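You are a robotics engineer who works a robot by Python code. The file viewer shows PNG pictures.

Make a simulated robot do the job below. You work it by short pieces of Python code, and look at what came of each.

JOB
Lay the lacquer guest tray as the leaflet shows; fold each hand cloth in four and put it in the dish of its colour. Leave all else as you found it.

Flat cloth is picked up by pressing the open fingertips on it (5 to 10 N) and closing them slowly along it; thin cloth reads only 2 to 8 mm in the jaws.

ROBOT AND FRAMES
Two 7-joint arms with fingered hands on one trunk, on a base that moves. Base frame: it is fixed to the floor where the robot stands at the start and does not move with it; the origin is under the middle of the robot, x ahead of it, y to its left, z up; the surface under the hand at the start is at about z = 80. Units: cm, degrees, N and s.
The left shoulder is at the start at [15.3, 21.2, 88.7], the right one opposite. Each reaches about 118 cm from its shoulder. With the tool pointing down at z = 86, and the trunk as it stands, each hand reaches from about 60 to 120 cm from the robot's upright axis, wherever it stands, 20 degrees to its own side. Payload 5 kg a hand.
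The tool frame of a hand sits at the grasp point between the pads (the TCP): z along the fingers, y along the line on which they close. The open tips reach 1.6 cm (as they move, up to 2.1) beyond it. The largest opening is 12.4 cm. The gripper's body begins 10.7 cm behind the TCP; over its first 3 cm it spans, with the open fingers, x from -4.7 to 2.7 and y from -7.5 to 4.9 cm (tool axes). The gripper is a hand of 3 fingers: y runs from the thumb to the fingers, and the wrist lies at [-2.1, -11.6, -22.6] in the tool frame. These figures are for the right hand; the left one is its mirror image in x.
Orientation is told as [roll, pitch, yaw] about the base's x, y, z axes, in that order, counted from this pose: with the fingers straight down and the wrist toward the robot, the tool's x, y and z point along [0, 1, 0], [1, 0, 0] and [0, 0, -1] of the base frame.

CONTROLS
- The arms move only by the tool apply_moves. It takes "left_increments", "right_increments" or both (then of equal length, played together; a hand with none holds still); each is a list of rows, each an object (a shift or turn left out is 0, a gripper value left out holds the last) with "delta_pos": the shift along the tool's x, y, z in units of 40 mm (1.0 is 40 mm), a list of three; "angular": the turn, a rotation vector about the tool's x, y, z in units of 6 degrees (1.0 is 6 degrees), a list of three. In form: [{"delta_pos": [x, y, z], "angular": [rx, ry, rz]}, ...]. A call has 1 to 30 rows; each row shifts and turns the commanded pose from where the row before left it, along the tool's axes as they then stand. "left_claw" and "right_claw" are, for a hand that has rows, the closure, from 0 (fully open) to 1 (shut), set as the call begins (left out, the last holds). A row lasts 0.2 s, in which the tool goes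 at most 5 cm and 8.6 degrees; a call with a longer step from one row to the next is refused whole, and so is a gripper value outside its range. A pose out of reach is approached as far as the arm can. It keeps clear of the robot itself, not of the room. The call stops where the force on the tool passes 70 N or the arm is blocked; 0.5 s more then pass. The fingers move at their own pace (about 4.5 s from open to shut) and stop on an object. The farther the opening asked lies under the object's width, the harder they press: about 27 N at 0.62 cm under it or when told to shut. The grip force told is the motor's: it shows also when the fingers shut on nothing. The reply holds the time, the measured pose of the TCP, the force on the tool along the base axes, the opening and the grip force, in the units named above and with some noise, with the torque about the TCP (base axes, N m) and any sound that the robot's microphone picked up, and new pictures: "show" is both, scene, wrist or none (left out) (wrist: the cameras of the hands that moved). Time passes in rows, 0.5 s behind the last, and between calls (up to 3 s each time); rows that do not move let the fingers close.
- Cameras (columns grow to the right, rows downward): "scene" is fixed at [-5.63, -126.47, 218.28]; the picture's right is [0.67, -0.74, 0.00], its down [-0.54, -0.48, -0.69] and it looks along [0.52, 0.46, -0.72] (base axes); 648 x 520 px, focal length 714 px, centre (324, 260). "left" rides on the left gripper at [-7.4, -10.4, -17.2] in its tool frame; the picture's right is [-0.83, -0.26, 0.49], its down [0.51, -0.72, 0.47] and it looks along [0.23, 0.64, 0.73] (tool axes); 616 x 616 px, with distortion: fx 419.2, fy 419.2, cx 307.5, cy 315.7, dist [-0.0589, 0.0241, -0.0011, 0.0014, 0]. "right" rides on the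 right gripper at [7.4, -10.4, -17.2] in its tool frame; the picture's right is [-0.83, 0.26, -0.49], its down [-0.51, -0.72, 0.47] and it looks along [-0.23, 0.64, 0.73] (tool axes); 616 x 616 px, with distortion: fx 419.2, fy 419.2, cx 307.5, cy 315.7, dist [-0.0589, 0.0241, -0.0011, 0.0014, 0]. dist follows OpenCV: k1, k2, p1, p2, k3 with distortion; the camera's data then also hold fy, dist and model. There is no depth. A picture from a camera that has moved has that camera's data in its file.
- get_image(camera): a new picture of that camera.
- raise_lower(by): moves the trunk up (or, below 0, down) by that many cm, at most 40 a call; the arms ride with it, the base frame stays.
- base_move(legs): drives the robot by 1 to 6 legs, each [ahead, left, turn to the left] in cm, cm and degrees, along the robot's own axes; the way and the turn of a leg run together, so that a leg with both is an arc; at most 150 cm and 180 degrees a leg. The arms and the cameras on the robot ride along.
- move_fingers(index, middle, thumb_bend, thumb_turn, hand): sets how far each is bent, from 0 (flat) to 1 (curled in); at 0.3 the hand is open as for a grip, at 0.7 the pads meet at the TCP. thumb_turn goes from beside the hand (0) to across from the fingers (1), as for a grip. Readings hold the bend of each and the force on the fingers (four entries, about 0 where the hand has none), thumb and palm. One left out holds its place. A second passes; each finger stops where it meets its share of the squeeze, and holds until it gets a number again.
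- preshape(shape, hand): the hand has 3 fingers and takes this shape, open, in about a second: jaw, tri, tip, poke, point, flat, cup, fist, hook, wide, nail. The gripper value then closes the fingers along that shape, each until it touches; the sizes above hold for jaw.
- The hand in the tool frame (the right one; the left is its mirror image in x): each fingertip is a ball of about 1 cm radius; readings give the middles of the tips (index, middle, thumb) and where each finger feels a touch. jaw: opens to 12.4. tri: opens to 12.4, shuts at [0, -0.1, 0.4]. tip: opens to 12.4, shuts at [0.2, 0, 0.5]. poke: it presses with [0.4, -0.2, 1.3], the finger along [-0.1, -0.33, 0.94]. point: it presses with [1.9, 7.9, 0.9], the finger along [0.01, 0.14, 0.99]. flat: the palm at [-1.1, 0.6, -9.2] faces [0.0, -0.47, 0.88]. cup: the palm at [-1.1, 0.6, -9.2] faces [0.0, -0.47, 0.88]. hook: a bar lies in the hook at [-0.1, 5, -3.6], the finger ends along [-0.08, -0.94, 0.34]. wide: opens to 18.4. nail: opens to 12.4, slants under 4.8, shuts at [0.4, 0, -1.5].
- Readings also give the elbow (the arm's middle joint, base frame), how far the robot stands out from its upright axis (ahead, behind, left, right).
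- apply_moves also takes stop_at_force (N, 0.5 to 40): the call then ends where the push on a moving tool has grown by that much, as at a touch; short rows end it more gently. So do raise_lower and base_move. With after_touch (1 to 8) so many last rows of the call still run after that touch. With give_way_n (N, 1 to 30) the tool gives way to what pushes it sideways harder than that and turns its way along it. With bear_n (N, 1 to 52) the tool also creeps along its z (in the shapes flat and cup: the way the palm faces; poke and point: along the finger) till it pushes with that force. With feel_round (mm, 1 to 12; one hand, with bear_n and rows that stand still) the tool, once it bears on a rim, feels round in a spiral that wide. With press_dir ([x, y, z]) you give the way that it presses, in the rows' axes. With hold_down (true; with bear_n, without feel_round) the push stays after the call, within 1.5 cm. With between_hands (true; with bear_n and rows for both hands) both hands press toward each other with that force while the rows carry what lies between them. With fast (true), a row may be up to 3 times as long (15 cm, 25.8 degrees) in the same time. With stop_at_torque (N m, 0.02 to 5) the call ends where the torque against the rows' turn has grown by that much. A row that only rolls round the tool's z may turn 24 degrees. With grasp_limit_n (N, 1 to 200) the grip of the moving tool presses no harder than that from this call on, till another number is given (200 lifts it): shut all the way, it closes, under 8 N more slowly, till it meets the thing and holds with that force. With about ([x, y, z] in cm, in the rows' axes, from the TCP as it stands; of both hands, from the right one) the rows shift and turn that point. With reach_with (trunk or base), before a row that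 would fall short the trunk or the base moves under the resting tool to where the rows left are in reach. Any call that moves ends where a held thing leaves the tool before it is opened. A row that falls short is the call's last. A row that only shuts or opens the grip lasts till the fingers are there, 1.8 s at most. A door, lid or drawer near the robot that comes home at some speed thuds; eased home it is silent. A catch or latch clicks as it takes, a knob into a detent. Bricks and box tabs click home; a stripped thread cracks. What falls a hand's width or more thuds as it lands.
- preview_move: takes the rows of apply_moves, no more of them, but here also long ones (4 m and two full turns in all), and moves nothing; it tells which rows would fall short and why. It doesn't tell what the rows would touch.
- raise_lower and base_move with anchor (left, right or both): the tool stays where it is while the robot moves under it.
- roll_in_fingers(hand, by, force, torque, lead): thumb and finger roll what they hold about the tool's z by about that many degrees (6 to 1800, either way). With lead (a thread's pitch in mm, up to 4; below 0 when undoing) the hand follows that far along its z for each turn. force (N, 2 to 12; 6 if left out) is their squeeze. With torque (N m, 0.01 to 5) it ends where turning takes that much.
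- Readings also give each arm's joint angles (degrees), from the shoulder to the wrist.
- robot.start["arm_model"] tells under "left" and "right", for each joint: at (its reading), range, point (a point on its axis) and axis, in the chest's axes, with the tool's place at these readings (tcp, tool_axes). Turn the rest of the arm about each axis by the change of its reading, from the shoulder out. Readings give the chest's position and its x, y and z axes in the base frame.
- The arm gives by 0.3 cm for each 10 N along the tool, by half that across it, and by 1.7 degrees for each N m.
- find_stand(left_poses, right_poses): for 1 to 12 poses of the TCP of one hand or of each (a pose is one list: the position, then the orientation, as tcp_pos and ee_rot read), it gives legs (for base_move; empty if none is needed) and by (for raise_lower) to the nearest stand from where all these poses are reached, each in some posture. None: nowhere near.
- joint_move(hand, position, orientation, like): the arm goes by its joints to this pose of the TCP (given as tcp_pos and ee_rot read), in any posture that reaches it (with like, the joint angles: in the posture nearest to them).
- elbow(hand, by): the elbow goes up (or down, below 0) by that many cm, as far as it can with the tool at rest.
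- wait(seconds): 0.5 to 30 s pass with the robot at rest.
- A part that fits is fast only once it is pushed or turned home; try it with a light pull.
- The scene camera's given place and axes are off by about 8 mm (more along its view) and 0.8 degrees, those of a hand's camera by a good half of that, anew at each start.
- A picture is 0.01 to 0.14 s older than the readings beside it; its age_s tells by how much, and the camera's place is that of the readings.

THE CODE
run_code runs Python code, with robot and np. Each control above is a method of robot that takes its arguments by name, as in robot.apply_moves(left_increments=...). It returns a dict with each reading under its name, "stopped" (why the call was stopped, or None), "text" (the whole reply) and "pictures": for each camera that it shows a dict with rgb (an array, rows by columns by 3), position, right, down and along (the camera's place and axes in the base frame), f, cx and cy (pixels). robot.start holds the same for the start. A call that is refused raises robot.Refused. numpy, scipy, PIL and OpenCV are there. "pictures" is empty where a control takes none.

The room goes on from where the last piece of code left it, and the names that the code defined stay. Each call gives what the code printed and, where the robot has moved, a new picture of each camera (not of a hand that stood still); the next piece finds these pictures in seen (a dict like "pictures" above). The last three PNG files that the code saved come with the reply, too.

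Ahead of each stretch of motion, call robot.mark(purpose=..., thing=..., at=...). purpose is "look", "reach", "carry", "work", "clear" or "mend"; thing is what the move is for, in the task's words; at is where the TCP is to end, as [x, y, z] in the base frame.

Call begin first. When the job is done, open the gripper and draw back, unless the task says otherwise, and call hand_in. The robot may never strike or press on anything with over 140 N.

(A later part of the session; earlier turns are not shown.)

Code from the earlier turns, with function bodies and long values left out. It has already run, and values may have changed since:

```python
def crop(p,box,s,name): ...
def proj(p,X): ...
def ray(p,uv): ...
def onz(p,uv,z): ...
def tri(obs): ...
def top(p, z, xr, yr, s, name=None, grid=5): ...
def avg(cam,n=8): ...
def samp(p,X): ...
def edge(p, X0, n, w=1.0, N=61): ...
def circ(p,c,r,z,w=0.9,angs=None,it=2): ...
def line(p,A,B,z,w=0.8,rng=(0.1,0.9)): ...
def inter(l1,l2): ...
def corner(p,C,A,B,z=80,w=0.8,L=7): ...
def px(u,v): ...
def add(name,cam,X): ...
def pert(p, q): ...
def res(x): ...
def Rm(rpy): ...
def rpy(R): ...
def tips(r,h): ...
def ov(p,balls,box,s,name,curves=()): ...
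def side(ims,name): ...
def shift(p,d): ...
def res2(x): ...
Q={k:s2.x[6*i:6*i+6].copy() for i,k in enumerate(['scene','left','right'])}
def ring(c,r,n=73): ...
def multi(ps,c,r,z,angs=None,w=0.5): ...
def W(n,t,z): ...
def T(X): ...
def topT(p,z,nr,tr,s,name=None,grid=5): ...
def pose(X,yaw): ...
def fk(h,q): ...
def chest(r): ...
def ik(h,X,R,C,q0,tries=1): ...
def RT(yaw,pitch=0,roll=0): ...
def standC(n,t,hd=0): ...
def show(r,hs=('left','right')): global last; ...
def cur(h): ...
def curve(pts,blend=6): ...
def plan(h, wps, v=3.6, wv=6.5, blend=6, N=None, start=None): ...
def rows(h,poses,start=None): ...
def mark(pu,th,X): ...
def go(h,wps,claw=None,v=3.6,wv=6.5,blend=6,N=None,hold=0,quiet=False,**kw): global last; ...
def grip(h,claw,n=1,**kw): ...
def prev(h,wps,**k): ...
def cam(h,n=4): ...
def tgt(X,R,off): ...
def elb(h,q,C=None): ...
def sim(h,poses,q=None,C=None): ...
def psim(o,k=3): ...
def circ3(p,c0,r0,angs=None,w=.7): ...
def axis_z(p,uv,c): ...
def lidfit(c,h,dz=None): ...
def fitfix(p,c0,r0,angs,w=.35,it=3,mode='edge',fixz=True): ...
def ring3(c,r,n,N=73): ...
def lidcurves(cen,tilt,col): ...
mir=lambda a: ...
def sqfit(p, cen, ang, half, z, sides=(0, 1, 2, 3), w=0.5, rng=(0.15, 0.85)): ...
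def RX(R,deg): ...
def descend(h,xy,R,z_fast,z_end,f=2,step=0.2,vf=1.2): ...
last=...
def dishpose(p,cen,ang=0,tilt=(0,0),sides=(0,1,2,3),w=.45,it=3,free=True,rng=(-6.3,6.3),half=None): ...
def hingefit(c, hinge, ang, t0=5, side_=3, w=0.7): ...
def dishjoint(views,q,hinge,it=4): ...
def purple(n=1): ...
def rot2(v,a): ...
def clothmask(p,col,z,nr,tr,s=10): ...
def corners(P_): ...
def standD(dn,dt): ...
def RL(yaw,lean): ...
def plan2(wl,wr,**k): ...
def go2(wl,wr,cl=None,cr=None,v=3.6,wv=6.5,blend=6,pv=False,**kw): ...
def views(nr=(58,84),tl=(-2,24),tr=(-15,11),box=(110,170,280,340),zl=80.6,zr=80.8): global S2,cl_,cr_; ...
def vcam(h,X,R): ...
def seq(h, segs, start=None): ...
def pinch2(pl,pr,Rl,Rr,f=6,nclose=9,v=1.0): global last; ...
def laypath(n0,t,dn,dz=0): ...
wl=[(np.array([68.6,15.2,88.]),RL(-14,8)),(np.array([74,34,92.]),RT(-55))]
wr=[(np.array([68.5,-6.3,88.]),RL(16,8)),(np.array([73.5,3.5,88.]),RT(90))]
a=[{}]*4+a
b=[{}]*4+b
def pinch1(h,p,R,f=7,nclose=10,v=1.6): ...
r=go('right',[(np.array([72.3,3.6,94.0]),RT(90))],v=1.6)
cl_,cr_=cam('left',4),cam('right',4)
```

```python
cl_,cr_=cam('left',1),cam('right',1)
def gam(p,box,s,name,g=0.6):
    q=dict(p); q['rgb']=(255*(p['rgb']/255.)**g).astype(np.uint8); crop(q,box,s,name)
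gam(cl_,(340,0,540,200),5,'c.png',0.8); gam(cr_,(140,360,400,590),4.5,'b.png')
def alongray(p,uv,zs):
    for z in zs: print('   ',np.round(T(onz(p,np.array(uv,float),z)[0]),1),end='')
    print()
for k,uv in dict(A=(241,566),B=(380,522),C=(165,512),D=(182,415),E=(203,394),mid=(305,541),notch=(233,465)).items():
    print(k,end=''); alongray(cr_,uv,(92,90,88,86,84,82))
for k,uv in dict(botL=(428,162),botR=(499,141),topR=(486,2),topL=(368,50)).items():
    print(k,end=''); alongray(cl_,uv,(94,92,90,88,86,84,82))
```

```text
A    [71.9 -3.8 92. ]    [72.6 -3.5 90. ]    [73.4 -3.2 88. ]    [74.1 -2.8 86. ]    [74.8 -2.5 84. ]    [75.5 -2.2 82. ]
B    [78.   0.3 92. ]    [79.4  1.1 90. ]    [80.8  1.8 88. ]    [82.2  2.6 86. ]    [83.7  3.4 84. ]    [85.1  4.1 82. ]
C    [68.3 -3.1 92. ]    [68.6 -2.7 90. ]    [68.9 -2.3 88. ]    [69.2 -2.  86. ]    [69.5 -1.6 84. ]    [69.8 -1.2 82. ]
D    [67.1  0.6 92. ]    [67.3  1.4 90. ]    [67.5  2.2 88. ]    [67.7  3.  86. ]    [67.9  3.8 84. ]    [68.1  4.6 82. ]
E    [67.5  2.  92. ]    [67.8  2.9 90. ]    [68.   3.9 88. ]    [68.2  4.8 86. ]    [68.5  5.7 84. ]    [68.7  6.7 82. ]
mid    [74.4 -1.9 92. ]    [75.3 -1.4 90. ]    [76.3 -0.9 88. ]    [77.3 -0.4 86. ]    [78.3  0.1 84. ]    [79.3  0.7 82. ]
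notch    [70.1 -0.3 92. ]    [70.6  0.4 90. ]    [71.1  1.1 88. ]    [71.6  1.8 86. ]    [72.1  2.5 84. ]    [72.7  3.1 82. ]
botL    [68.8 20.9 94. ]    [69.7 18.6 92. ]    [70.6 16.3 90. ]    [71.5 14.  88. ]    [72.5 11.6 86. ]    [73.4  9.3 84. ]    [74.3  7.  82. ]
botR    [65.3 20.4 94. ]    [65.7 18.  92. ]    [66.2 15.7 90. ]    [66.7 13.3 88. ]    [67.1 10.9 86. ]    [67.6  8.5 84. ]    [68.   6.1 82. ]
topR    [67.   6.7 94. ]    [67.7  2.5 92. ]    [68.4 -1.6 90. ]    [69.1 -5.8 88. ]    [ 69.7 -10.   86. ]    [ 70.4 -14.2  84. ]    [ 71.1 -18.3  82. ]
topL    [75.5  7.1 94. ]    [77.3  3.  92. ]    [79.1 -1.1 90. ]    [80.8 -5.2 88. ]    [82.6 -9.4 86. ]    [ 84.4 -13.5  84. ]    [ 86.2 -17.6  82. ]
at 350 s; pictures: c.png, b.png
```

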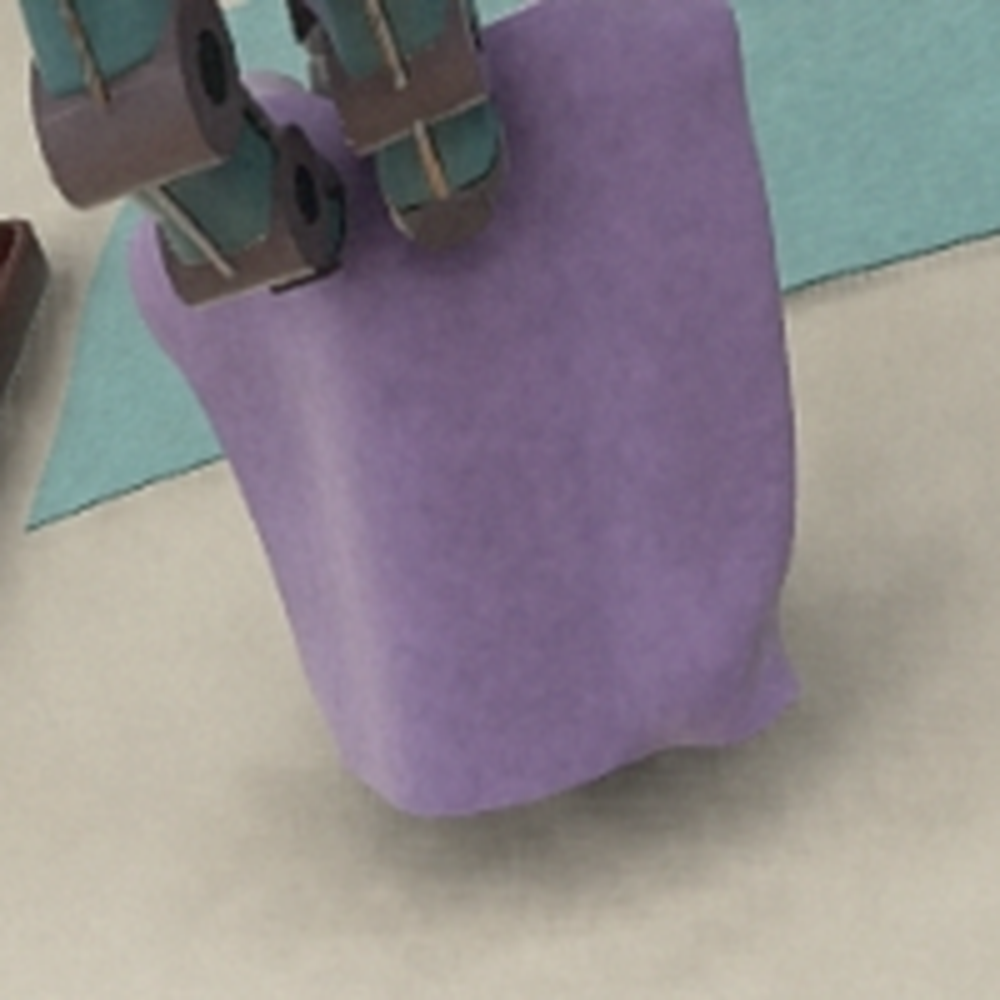

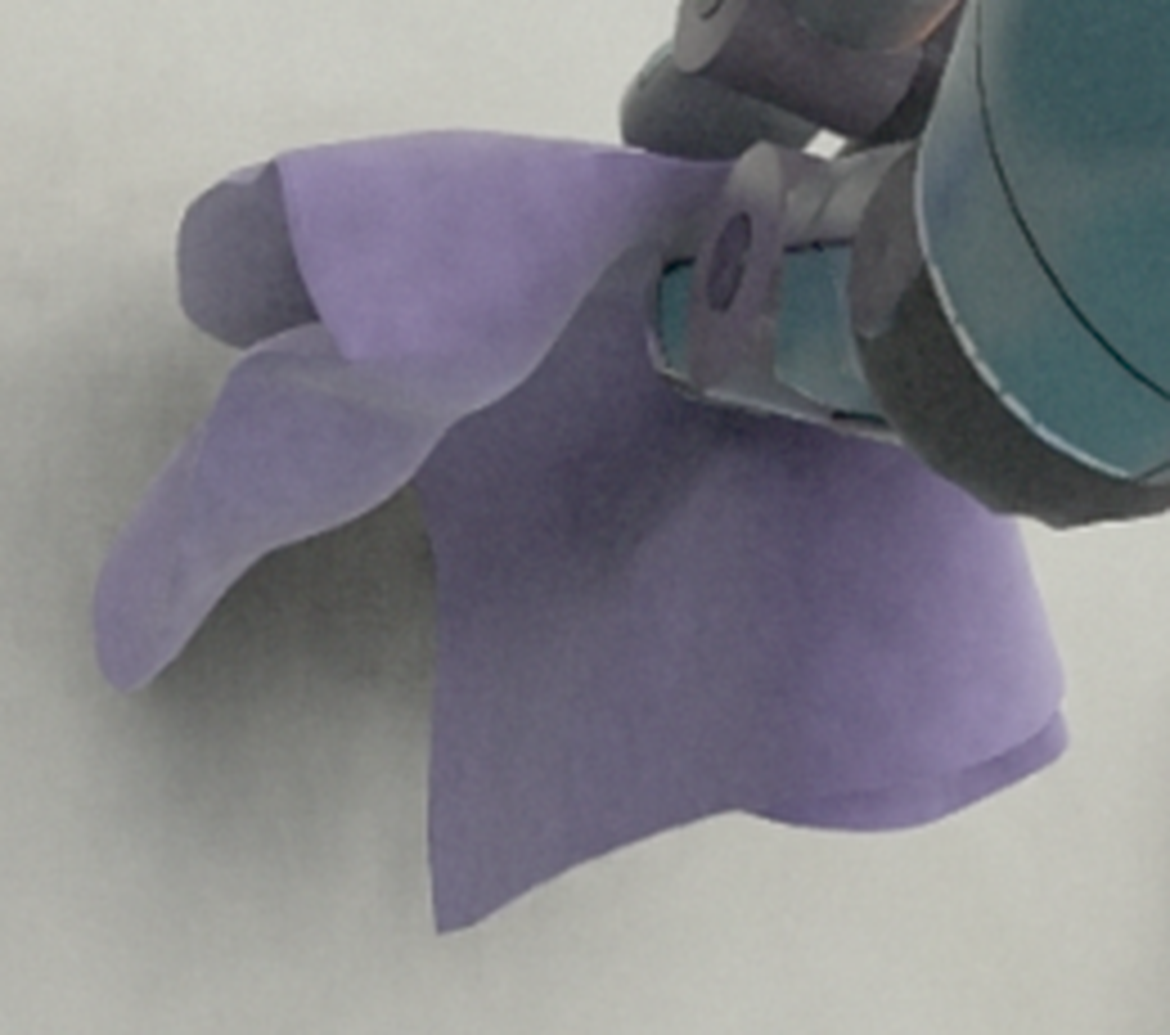

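```python
wps=[(np.array([77,-3.,95.8]),RT(55)),(np.array([88.5,-13.35,95.0]),RT(0))]
lay=[(np.array([91.5,-13.35,93.6]),RT(0)),(np.array([97.3,-13.35,89.7]),RT(0)),(np.array([102,-13.35,86.3]),RT(0)),(np.array([104.2,-13.35,84.4]),RT(0))]
prev('right',wps+lay); psim(sim('right',plan('right',wps+lay)),4)
mark('carry','purple hand cloth to the purple dish',(104.2,-13.35,84.4))
r=go('right',wps,v=2.4,wv=6)
cr_=cam('right',2); S2=pert(avg('scene',4),Q['scene']); crop(S2,(230,170,400,340),6,'b.png')
```

```text
every row is in reach
right fingertips at the last pose, as now bent (base frame): [[98.0, -38.3, 83.9], [97.4, -40.8, 84.0], [96.2, -39.0, 84.0]]
   [72.55  3.18 93.75] [125.  35. -66.  93. 106. -79. -30.] 0.01 [ 48.6  -41.09 100.49]
   [75.84 -1.17 95.03] [127.  41. -69.  96.  96. -73.  -9.] 0.0 [ 46.24 -44.64 102.34]
   [80.12 -5.77 95.54] [130.  43. -72.  97.  84. -72.  15.] 0.0 [ 44.85 -46.38 104.05]
   [ 84.95 -10.14  95.24] [132.  43. -76.  94.  71. -76.  37.] 0.0 [ 45.12 -45.96 105.3 ]
   [ 93.19 -13.35  92.45] [132.  37. -78.  80.  65. -76.  43.] 0.0 [ 47.82 -42.27 104.88]
   [103.54 -13.35  84.97] [128.  26. -79.  57.  64. -66.  33.] 0.0 [ 52.16 -34.14 102.03]
   [104.2  -13.35  84.4 ] [128.  25. -79.  55.  64. -65.  32.] 0.0 [ 52.44 -33.41 101.83]
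t 353.8 stopped None
  right T [ 88.57 -13.38  95.02] rot [ 0.2  0.2 -0.2] F [0.3, -0.3, -0.1] tq [0.03, 0.04, 0.02] w 0.0 g 27.2 ff [0.0, 0.1, 0.1, 0.0, 0.0, 0.0] 
     q [133.0, 41.0, -76.7, 88.6, 65.5, -80.3, 46.9] elb [ 46.11 -44.83 105.5 ]
  > right joints allow a turn about the tool's z of: [130.0, -130.0]
at 354 s; pictures: scene, right, b.png
```

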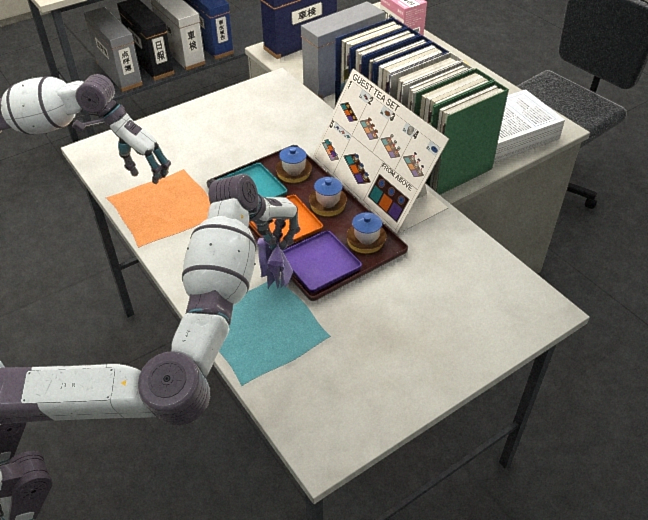

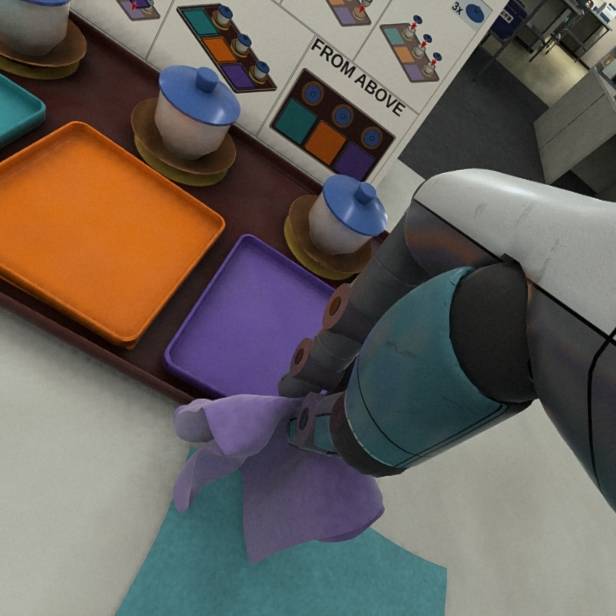

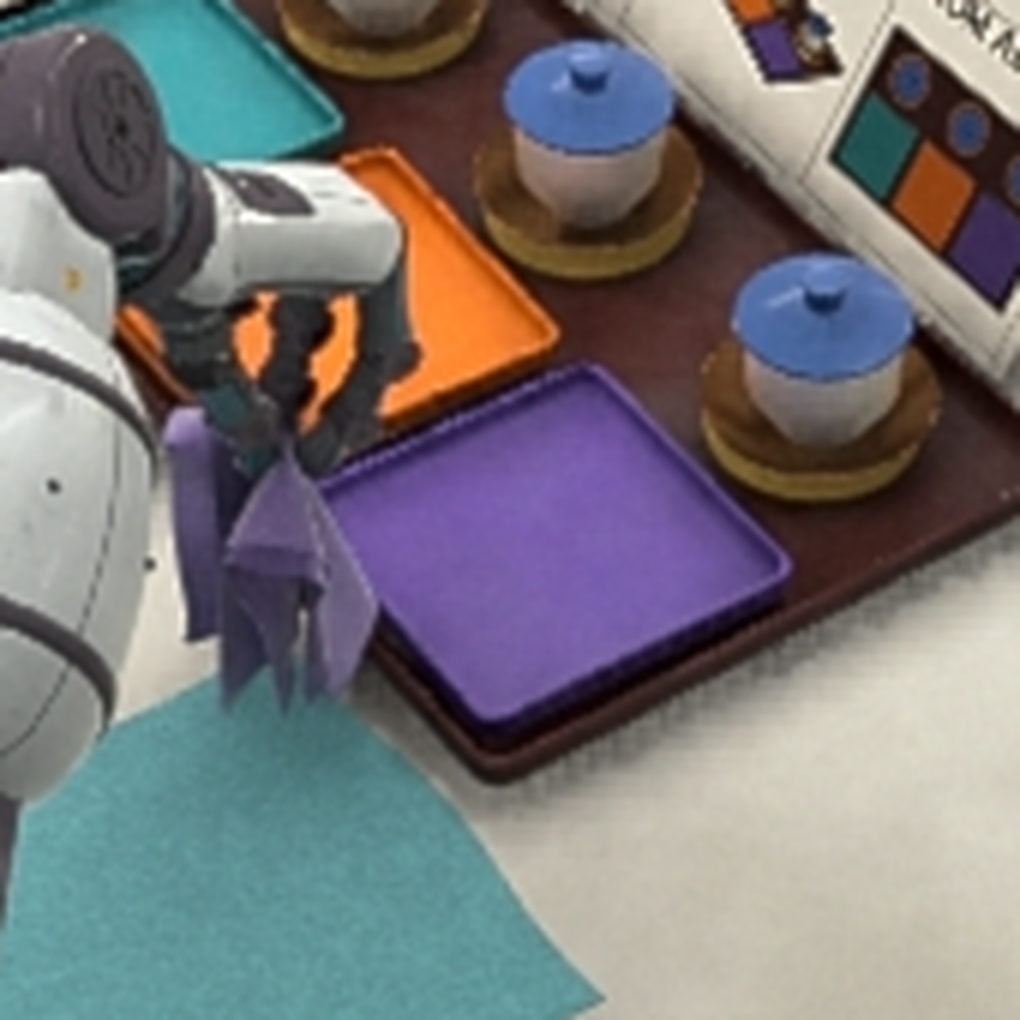

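```python
lay1=[(np.array([91.0,-13.2,92.6]),RT(0)),(np.array([96.5,-13.2,89.6]),RT(0)),(np.array([100.0,-13.2,87.2]),RT(0))]
r=go('right',lay1,v=1.0,blend=2)
cr_=cam('right',2); S2=pert(avg('scene',4),Q['scene']); crop(S2,(260,190,390,320),8,'b.png'); gam(cr_,(100,330,420,616),3.5,'a.png')
```

```text
t 360.8 stopped None
  right T [100.04 -13.22  87.24] rot [-0.3 -0.1  0. ] F [0.3, -0.4, 0.1] tq [0.05, 0.05, 0.03] w 0.0 g 26.9 ff [0.0, 0.0, 0.0, 0.0, 0.1, 0.0] 
     q [128.8, 30.7, -78.6, 66.4, 63.1, -69.8, 37.2] elb [ 50.77 -37.4  102.49]
  > right joints allow a turn about the tool's z of: [90.0, -70.0]
at 361 s; pictures: scene, right, b.png, a.png
```

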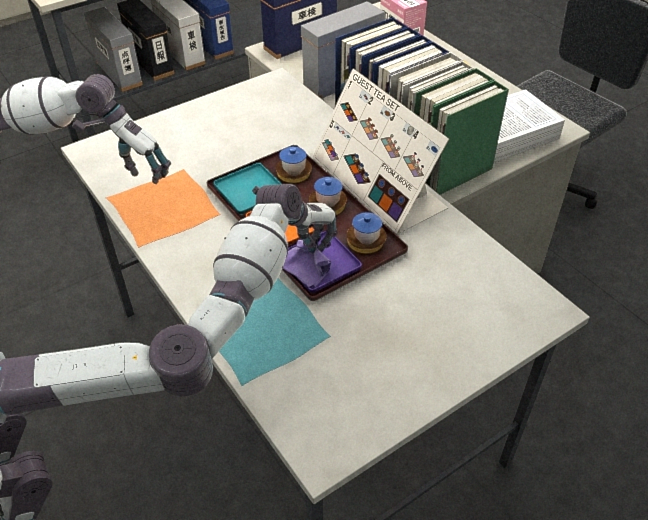

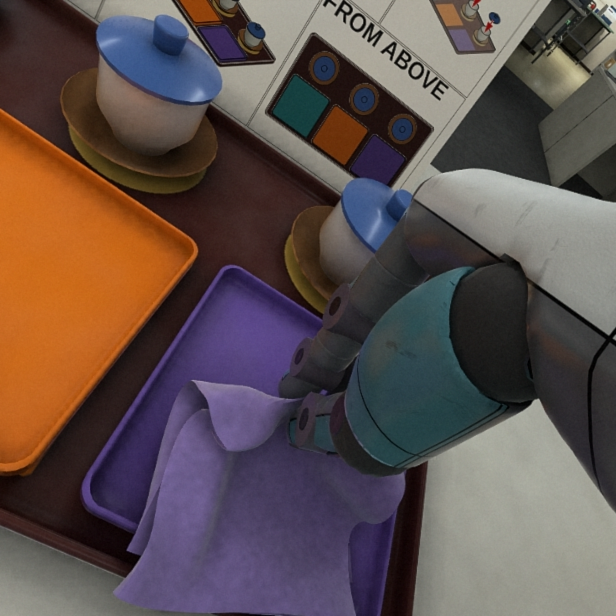

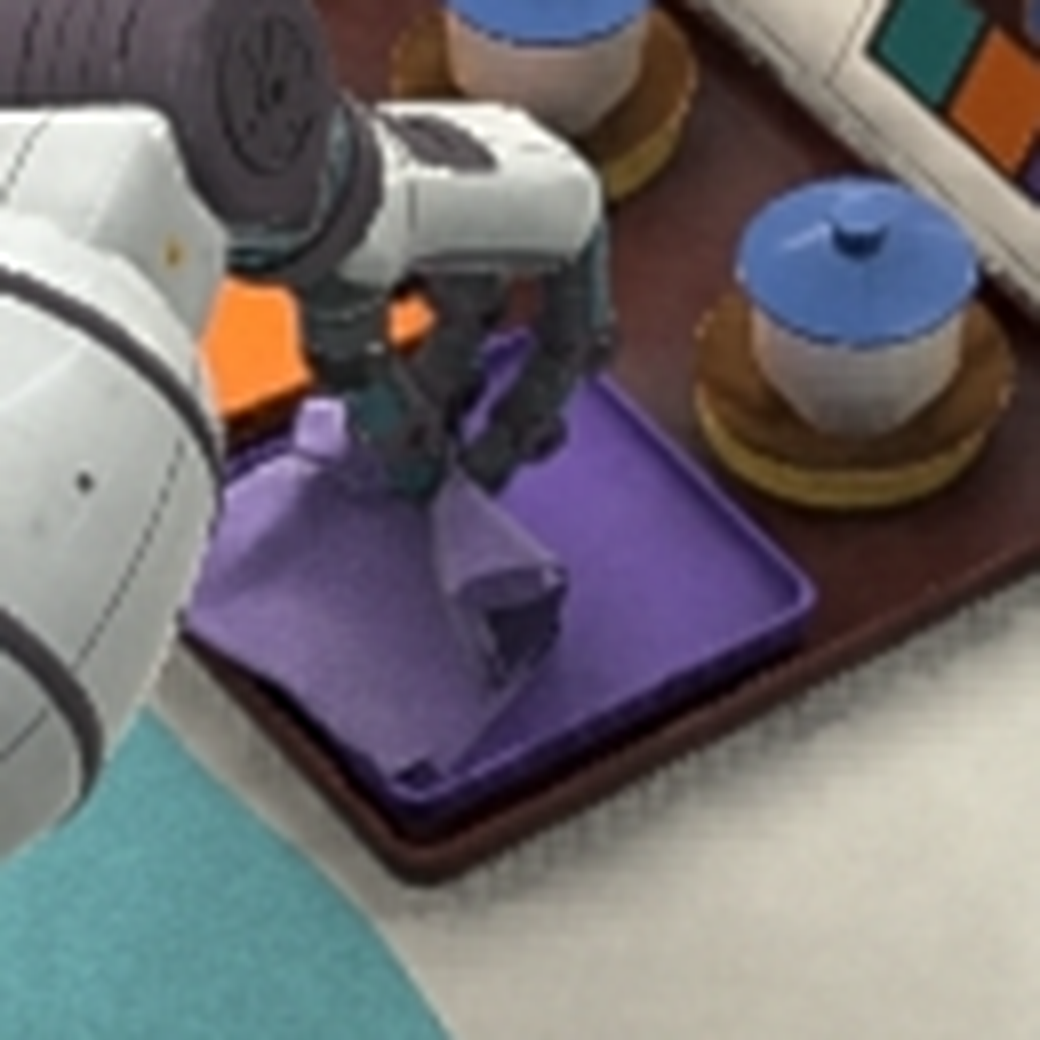

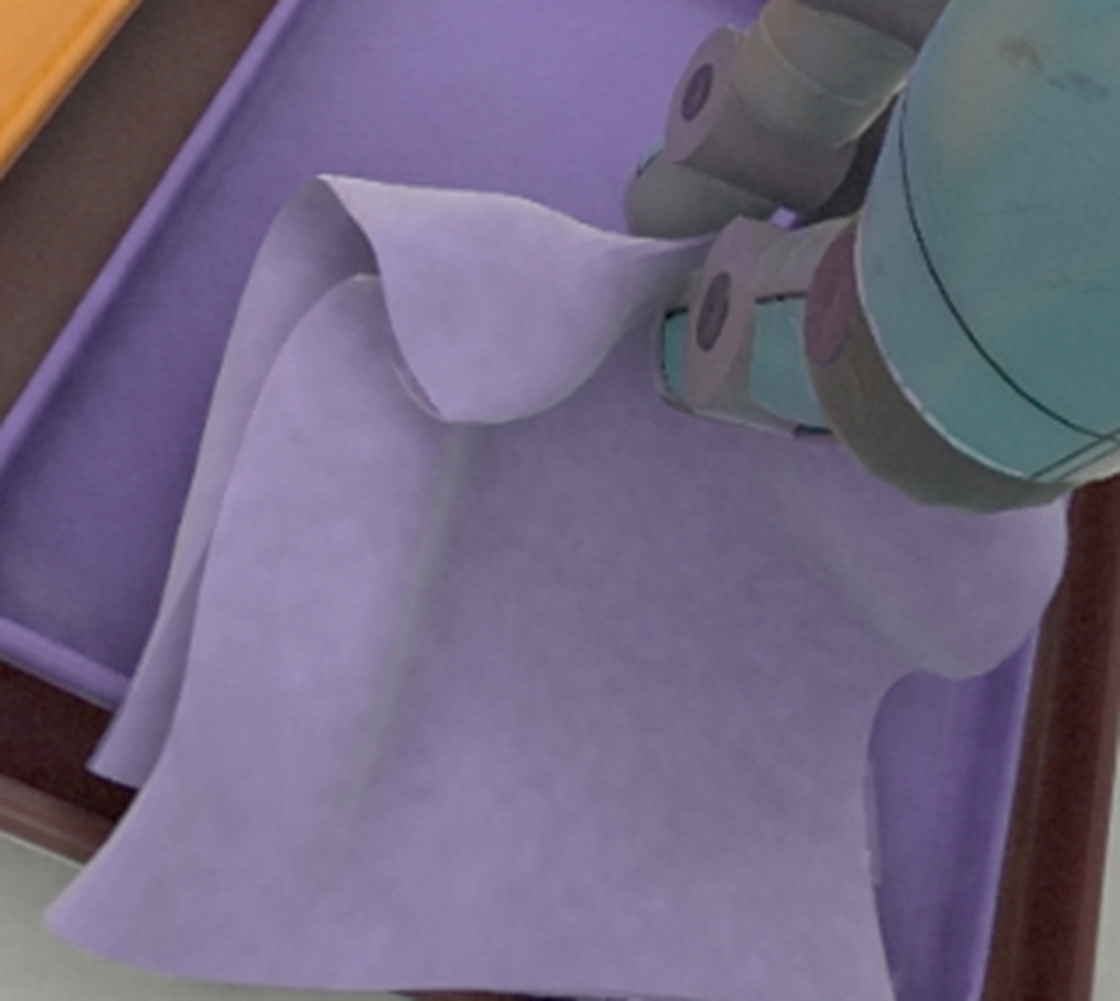

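```python
for k,uv in dict(topL=(113,592),lowL=(126,550),apexL=(191,380),apexR=(402,490),edgeR=(352,600)).items():
    print(k,end=''); alongray(cr_,uv,(87,86,85,84,83,82))
for k,uv in dict(c1=(392,772),c2=(432,765),apexR=(560,575),hemmid=(280,690),hemL=(190,615)).items():
    print(k,end=''); alongray(S2,(260+uv[0]/8-.5,190+uv[1]/8-.5),(87,86,85,84,83,82))
lay2=[(np.array([102.6,-13.3,85.4]),RT(0)),(np.array([104.2,-13.3,84.3]),RT(0))]
r=go('right',lay2,v=0.9,blend=2,stop_at_force=4)
cr_=cam('right',2); S2=pert(avg('scene',4),Q['scene']); crop(S2,(270,190,400,320),8,'b.png'); topT(cr_,82,(88,112),(-26,-2),40,'a.png',grid=2)
```

```text
topL    [90.4 -8.7 87. ]    [90.5 -8.8 86. ]    [90.5 -8.9 85. ]    [90.5 -9.1 84. ]    [90.5 -9.2 83. ]    [90.6 -9.4 82. ]
lowL    [91.6 -8.4 87. ]    [91.7 -8.6 86. ]    [91.8 -8.7 85. ]    [91.9 -8.8 84. ]    [92.  -8.9 83. ]    [92.1 -9.1 82. ]
apexL    [98.1 -7.7 87. ]    [98.6 -7.7 86. ]    [99.1 -7.8 85. ]    [99.6 -7.9 84. ]    [100.1  -8.   83. ]    [100.6  -8.   82. ]
apexR    [ 98.3 -19.1  87. ]    [ 98.8 -19.9  86. ]    [ 99.3 -20.6  85. ]    [ 99.7 -21.4  84. ]    [100.2 -22.2  83. ]    [100.7 -22.9  82. ]
edgeR    [ 93.  -17.4  87. ]    [ 93.2 -18.1  86. ]    [ 93.3 -18.7  85. ]    [ 93.5 -19.4  84. ]    [ 93.7 -20.1  83. ]    [ 93.9 -20.7  82. ]
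c1    [ 90.4 -24.   87. ]    [ 90.9 -23.3  86. ]    [ 91.4 -22.5  85. ]    [ 91.9 -21.8  84. ]    [ 92.4 -21.   83. ]    [ 92.9 -20.2  82. ]
c2    [ 91.6 -24.5  87. ]    [ 92.1 -23.7  86. ]    [ 92.6 -23.   85. ]    [ 93.1 -22.2  84. ]    [ 93.6 -21.5  83. ]    [ 94.1 -20.7  82. ]
apexR    [ 99.6 -20.1  87. ]    [100.2 -19.3  86. ]    [100.7 -18.5  85. ]    [101.3 -17.7  84. ]    [101.8 -16.9  83. ]    [102.4 -16.1  82. ]
hemmid    [ 89.5 -19.1  87. ]    [ 90.  -18.3  86. ]    [ 90.4 -17.5  85. ]    [ 90.9 -16.7  84. ]    [ 91.4 -15.9  83. ]    [ 91.9 -15.2  82. ]
hemL    [ 88.9 -14.7  87. ]    [ 89.4 -13.9  86. ]    [ 89.9 -13.1  85. ]    [ 90.3 -12.3  84. ]    [ 90.8 -11.4  83. ]    [ 91.3 -10.6  82. ]
t 363.6 stopped None
  right T [104.16 -13.28  84.27] rot [-0.3 -0.1  0.1] F [0.1, -0.1, 0.3] tq [0.02, 0.05, 0.02] w 0.0 g 27.5 ff [0.1, 0.0, 0.0, 0.0, 0.0, 0.0] 
     q [127.5, 25.5, -78.9, 55.3, 63.7, -65.3, 31.9] elb [ 52.43 -33.45 101.49]
  > right joints allow a turn about the tool's z of: [70.0, -50.0]
at 364 s; pictures: scene, right, b.png, a.png
```

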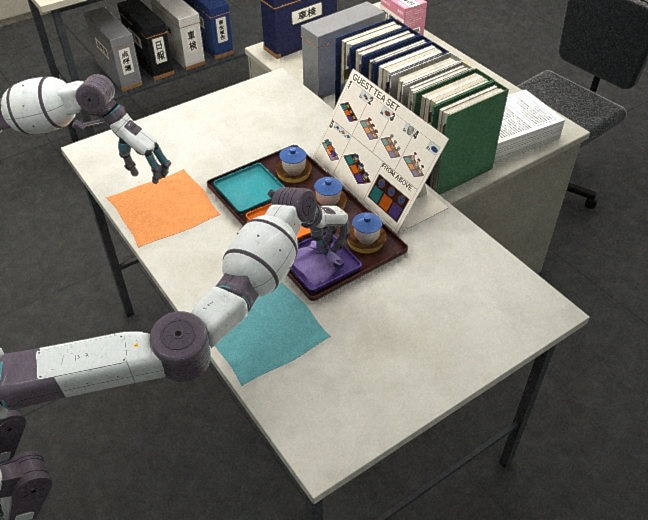

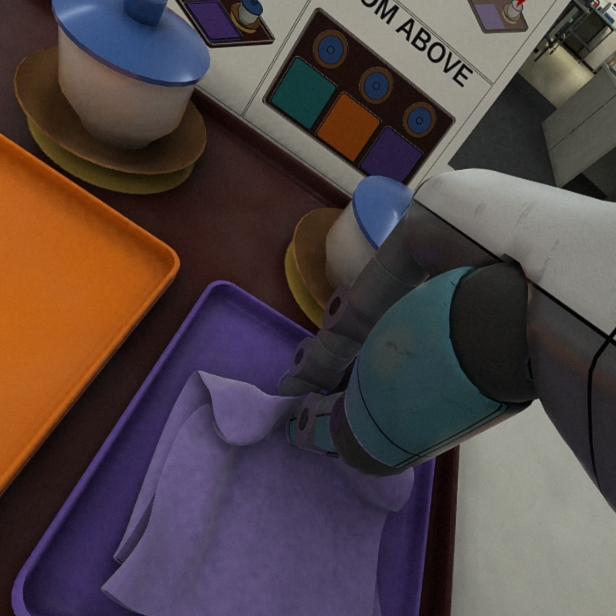

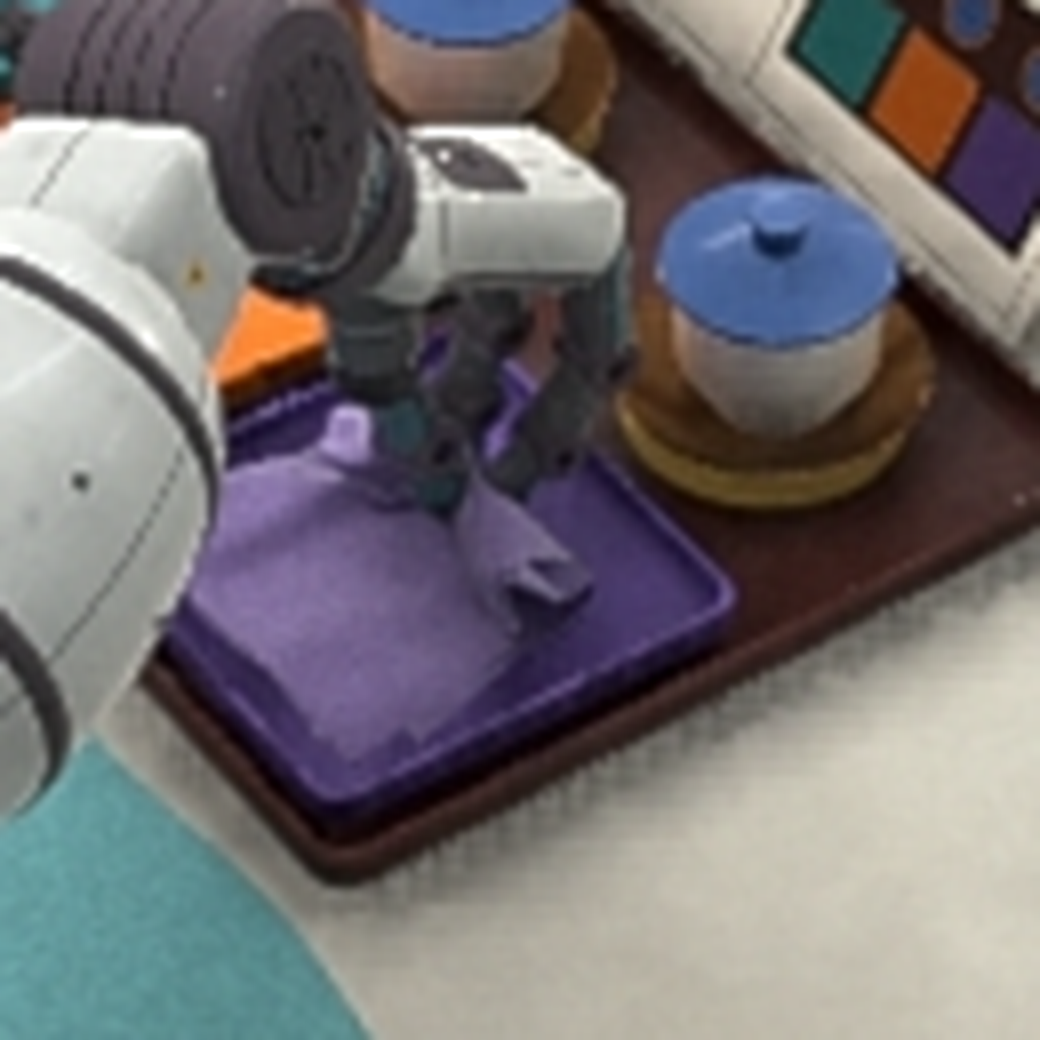

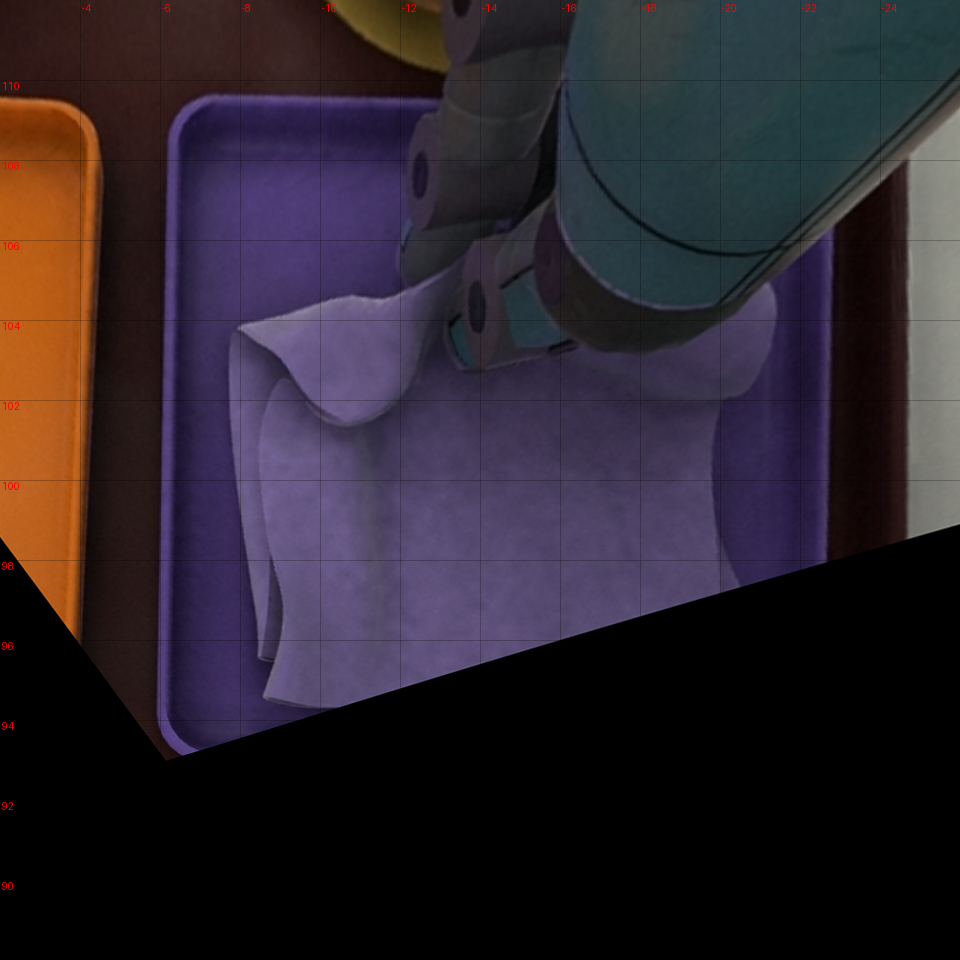

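```python
mark('clear','purple hand cloth',(104.2,-13.3,84.3))
r=grip('right',0.76,5)
print([np.round(T(x),1) for x in tips(last,'right')])
cr_=cam('right',2); S2=pert(avg('scene',4),Q['scene']); crop(S2,(270,190,400,320),8,'b.png'); topT(cr_,82,(88,112),(-26,-2),40,'a.png',grid=2)
```

```text
t 365.4 stopped None
  right T [104.24 -13.31  84.3 ] rot [-0.3 -0.2  0. ] F [0.0, 0.0, 0.1] tq [-0.01, 0.01, -0.01] w 3.1 g 0.1 ff [0.1, 0.0, 0.0, 0.0, 0.1, 0.0] 
     q [127.5, 25.5, -78.9, 55.2, 63.6, -65.2, 31.8] elb [ 52.53 -33.43 101.51]
  > right joints allow a turn about the tool's z of: [70.0, -50.0]
[array([106.6, -12.4,  83.9]), array([106.7, -14.9,  83.8]), array([101.7, -13.3,  84. ])]
at 365 s; pictures: scene, right, b.png, a.png
```

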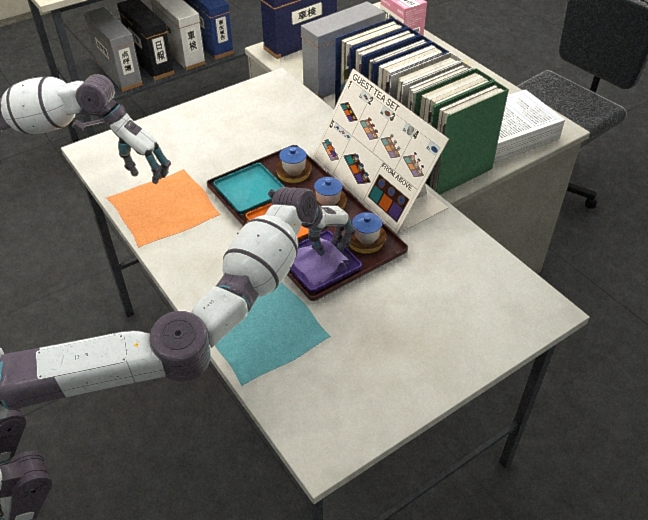

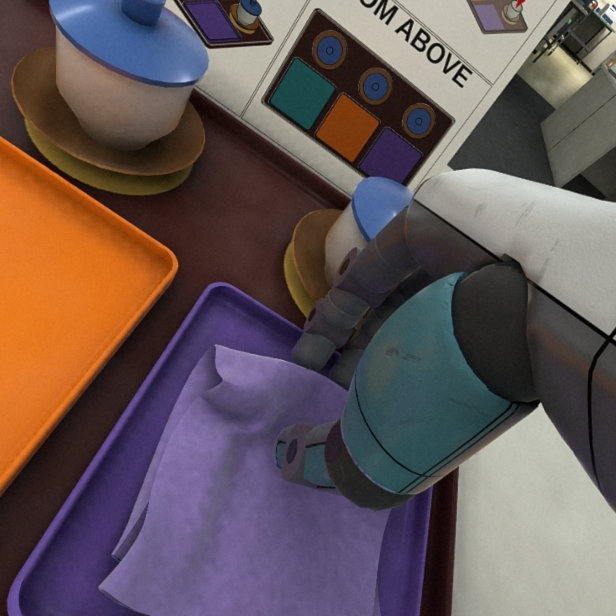

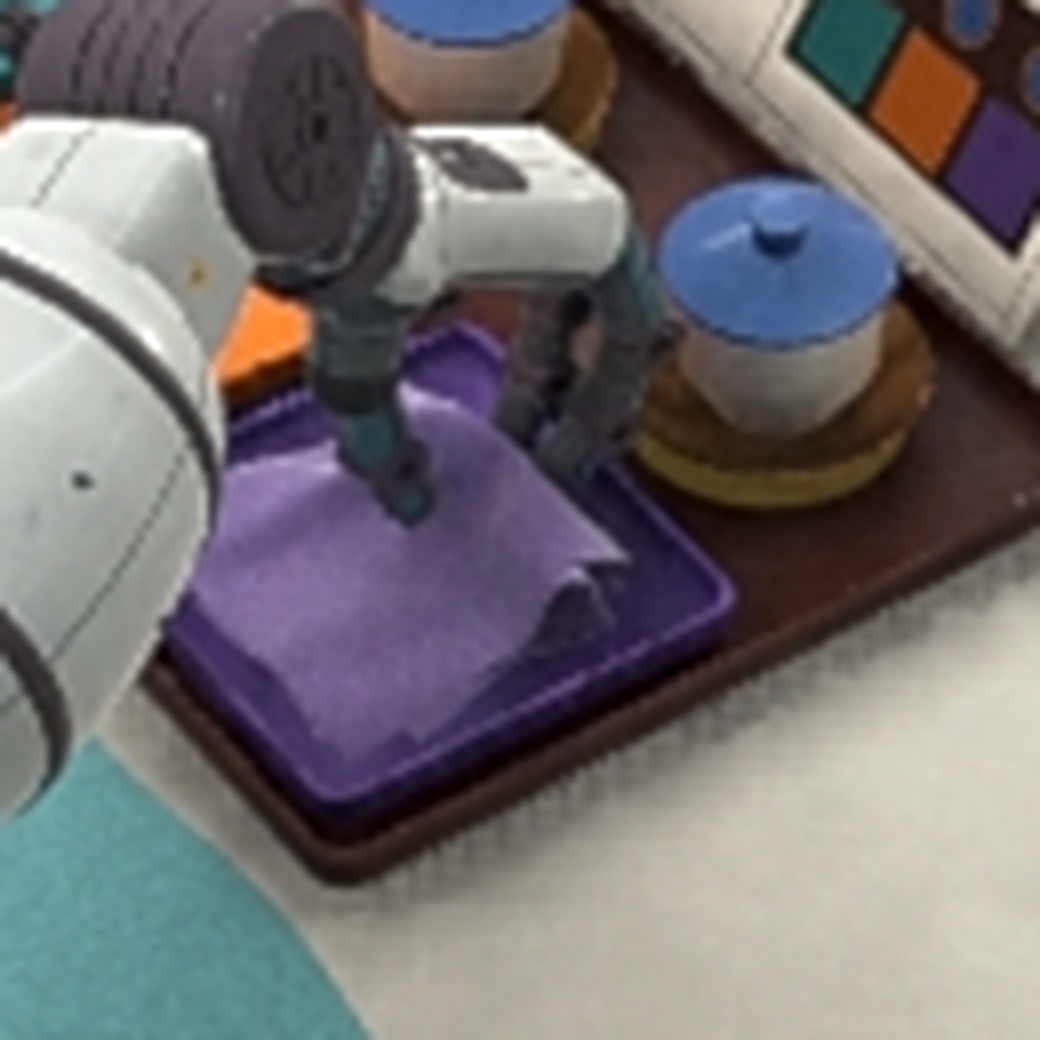

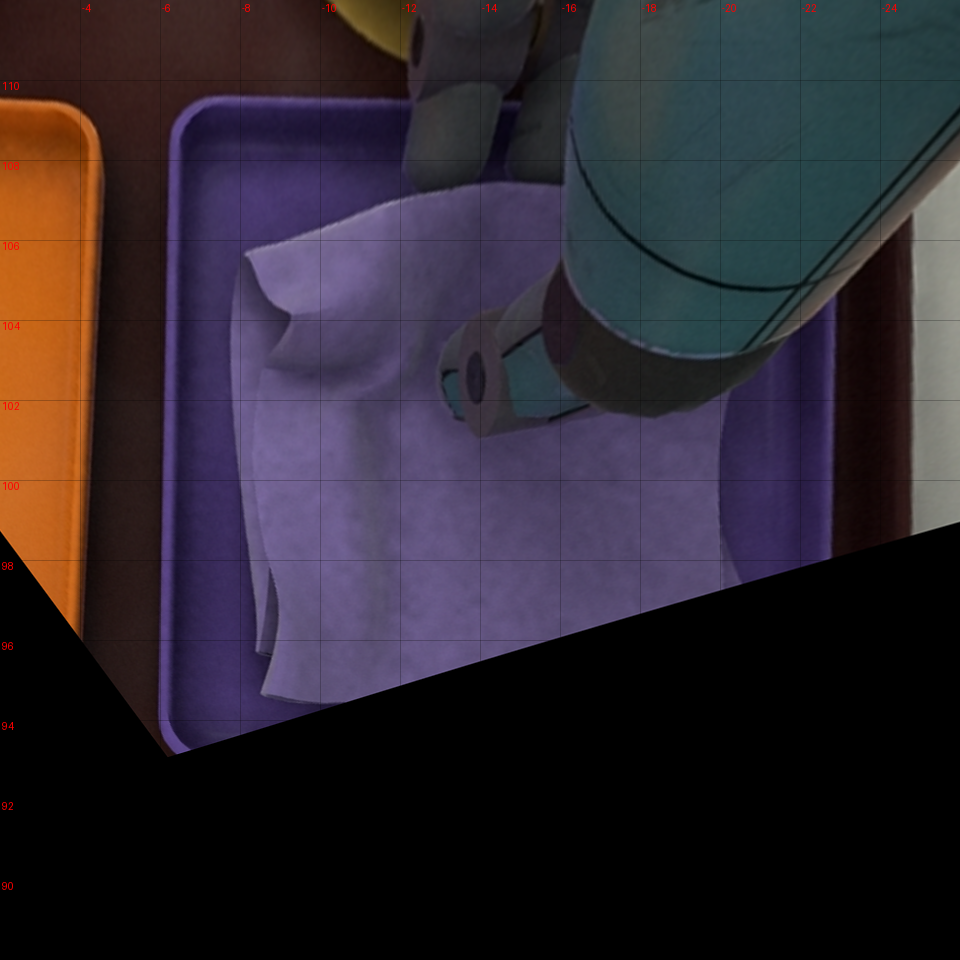

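```python
r=go('right',[(np.array([104.4,-13.3,86.8]),RT(0)),(np.array([100.0,-13.5,89.5]),RT(0))],v=1.8,blend=2)
cr_=cam('right',3); cl_=cam('left',4); S2=pert(avg('scene',6),Q['scene']); crop(S2,(270,210,380,310),9,'b.png'); gam(cr_,(130,300,430,616),3.3,'a.png',0.7); gam(cl_,(200,40,350,170),7,'c.png',0.8)
```

```text
t 367.3 stopped None
  right T [ 99.95 -13.47  89.51] rot [ 0.4 -0.1  0. ] F [0.2, -0.1, 0.2] tq [0.02, 0.04, 0.01] w 3.1 g 0.1 ff [0.1, 0.0, 0.1, 0.0, 0.0, 0.0] 
     q [130.2, 30.8, -78.3, 66.0, 64.6, -70.7, 36.5] elb [ 50.7  -37.52 103.61]
  > right joints allow a turn about the tool's z of: [90.0, -70.0]
at 367 s; pictures: scene, right, b.png, a.png, c.png
```

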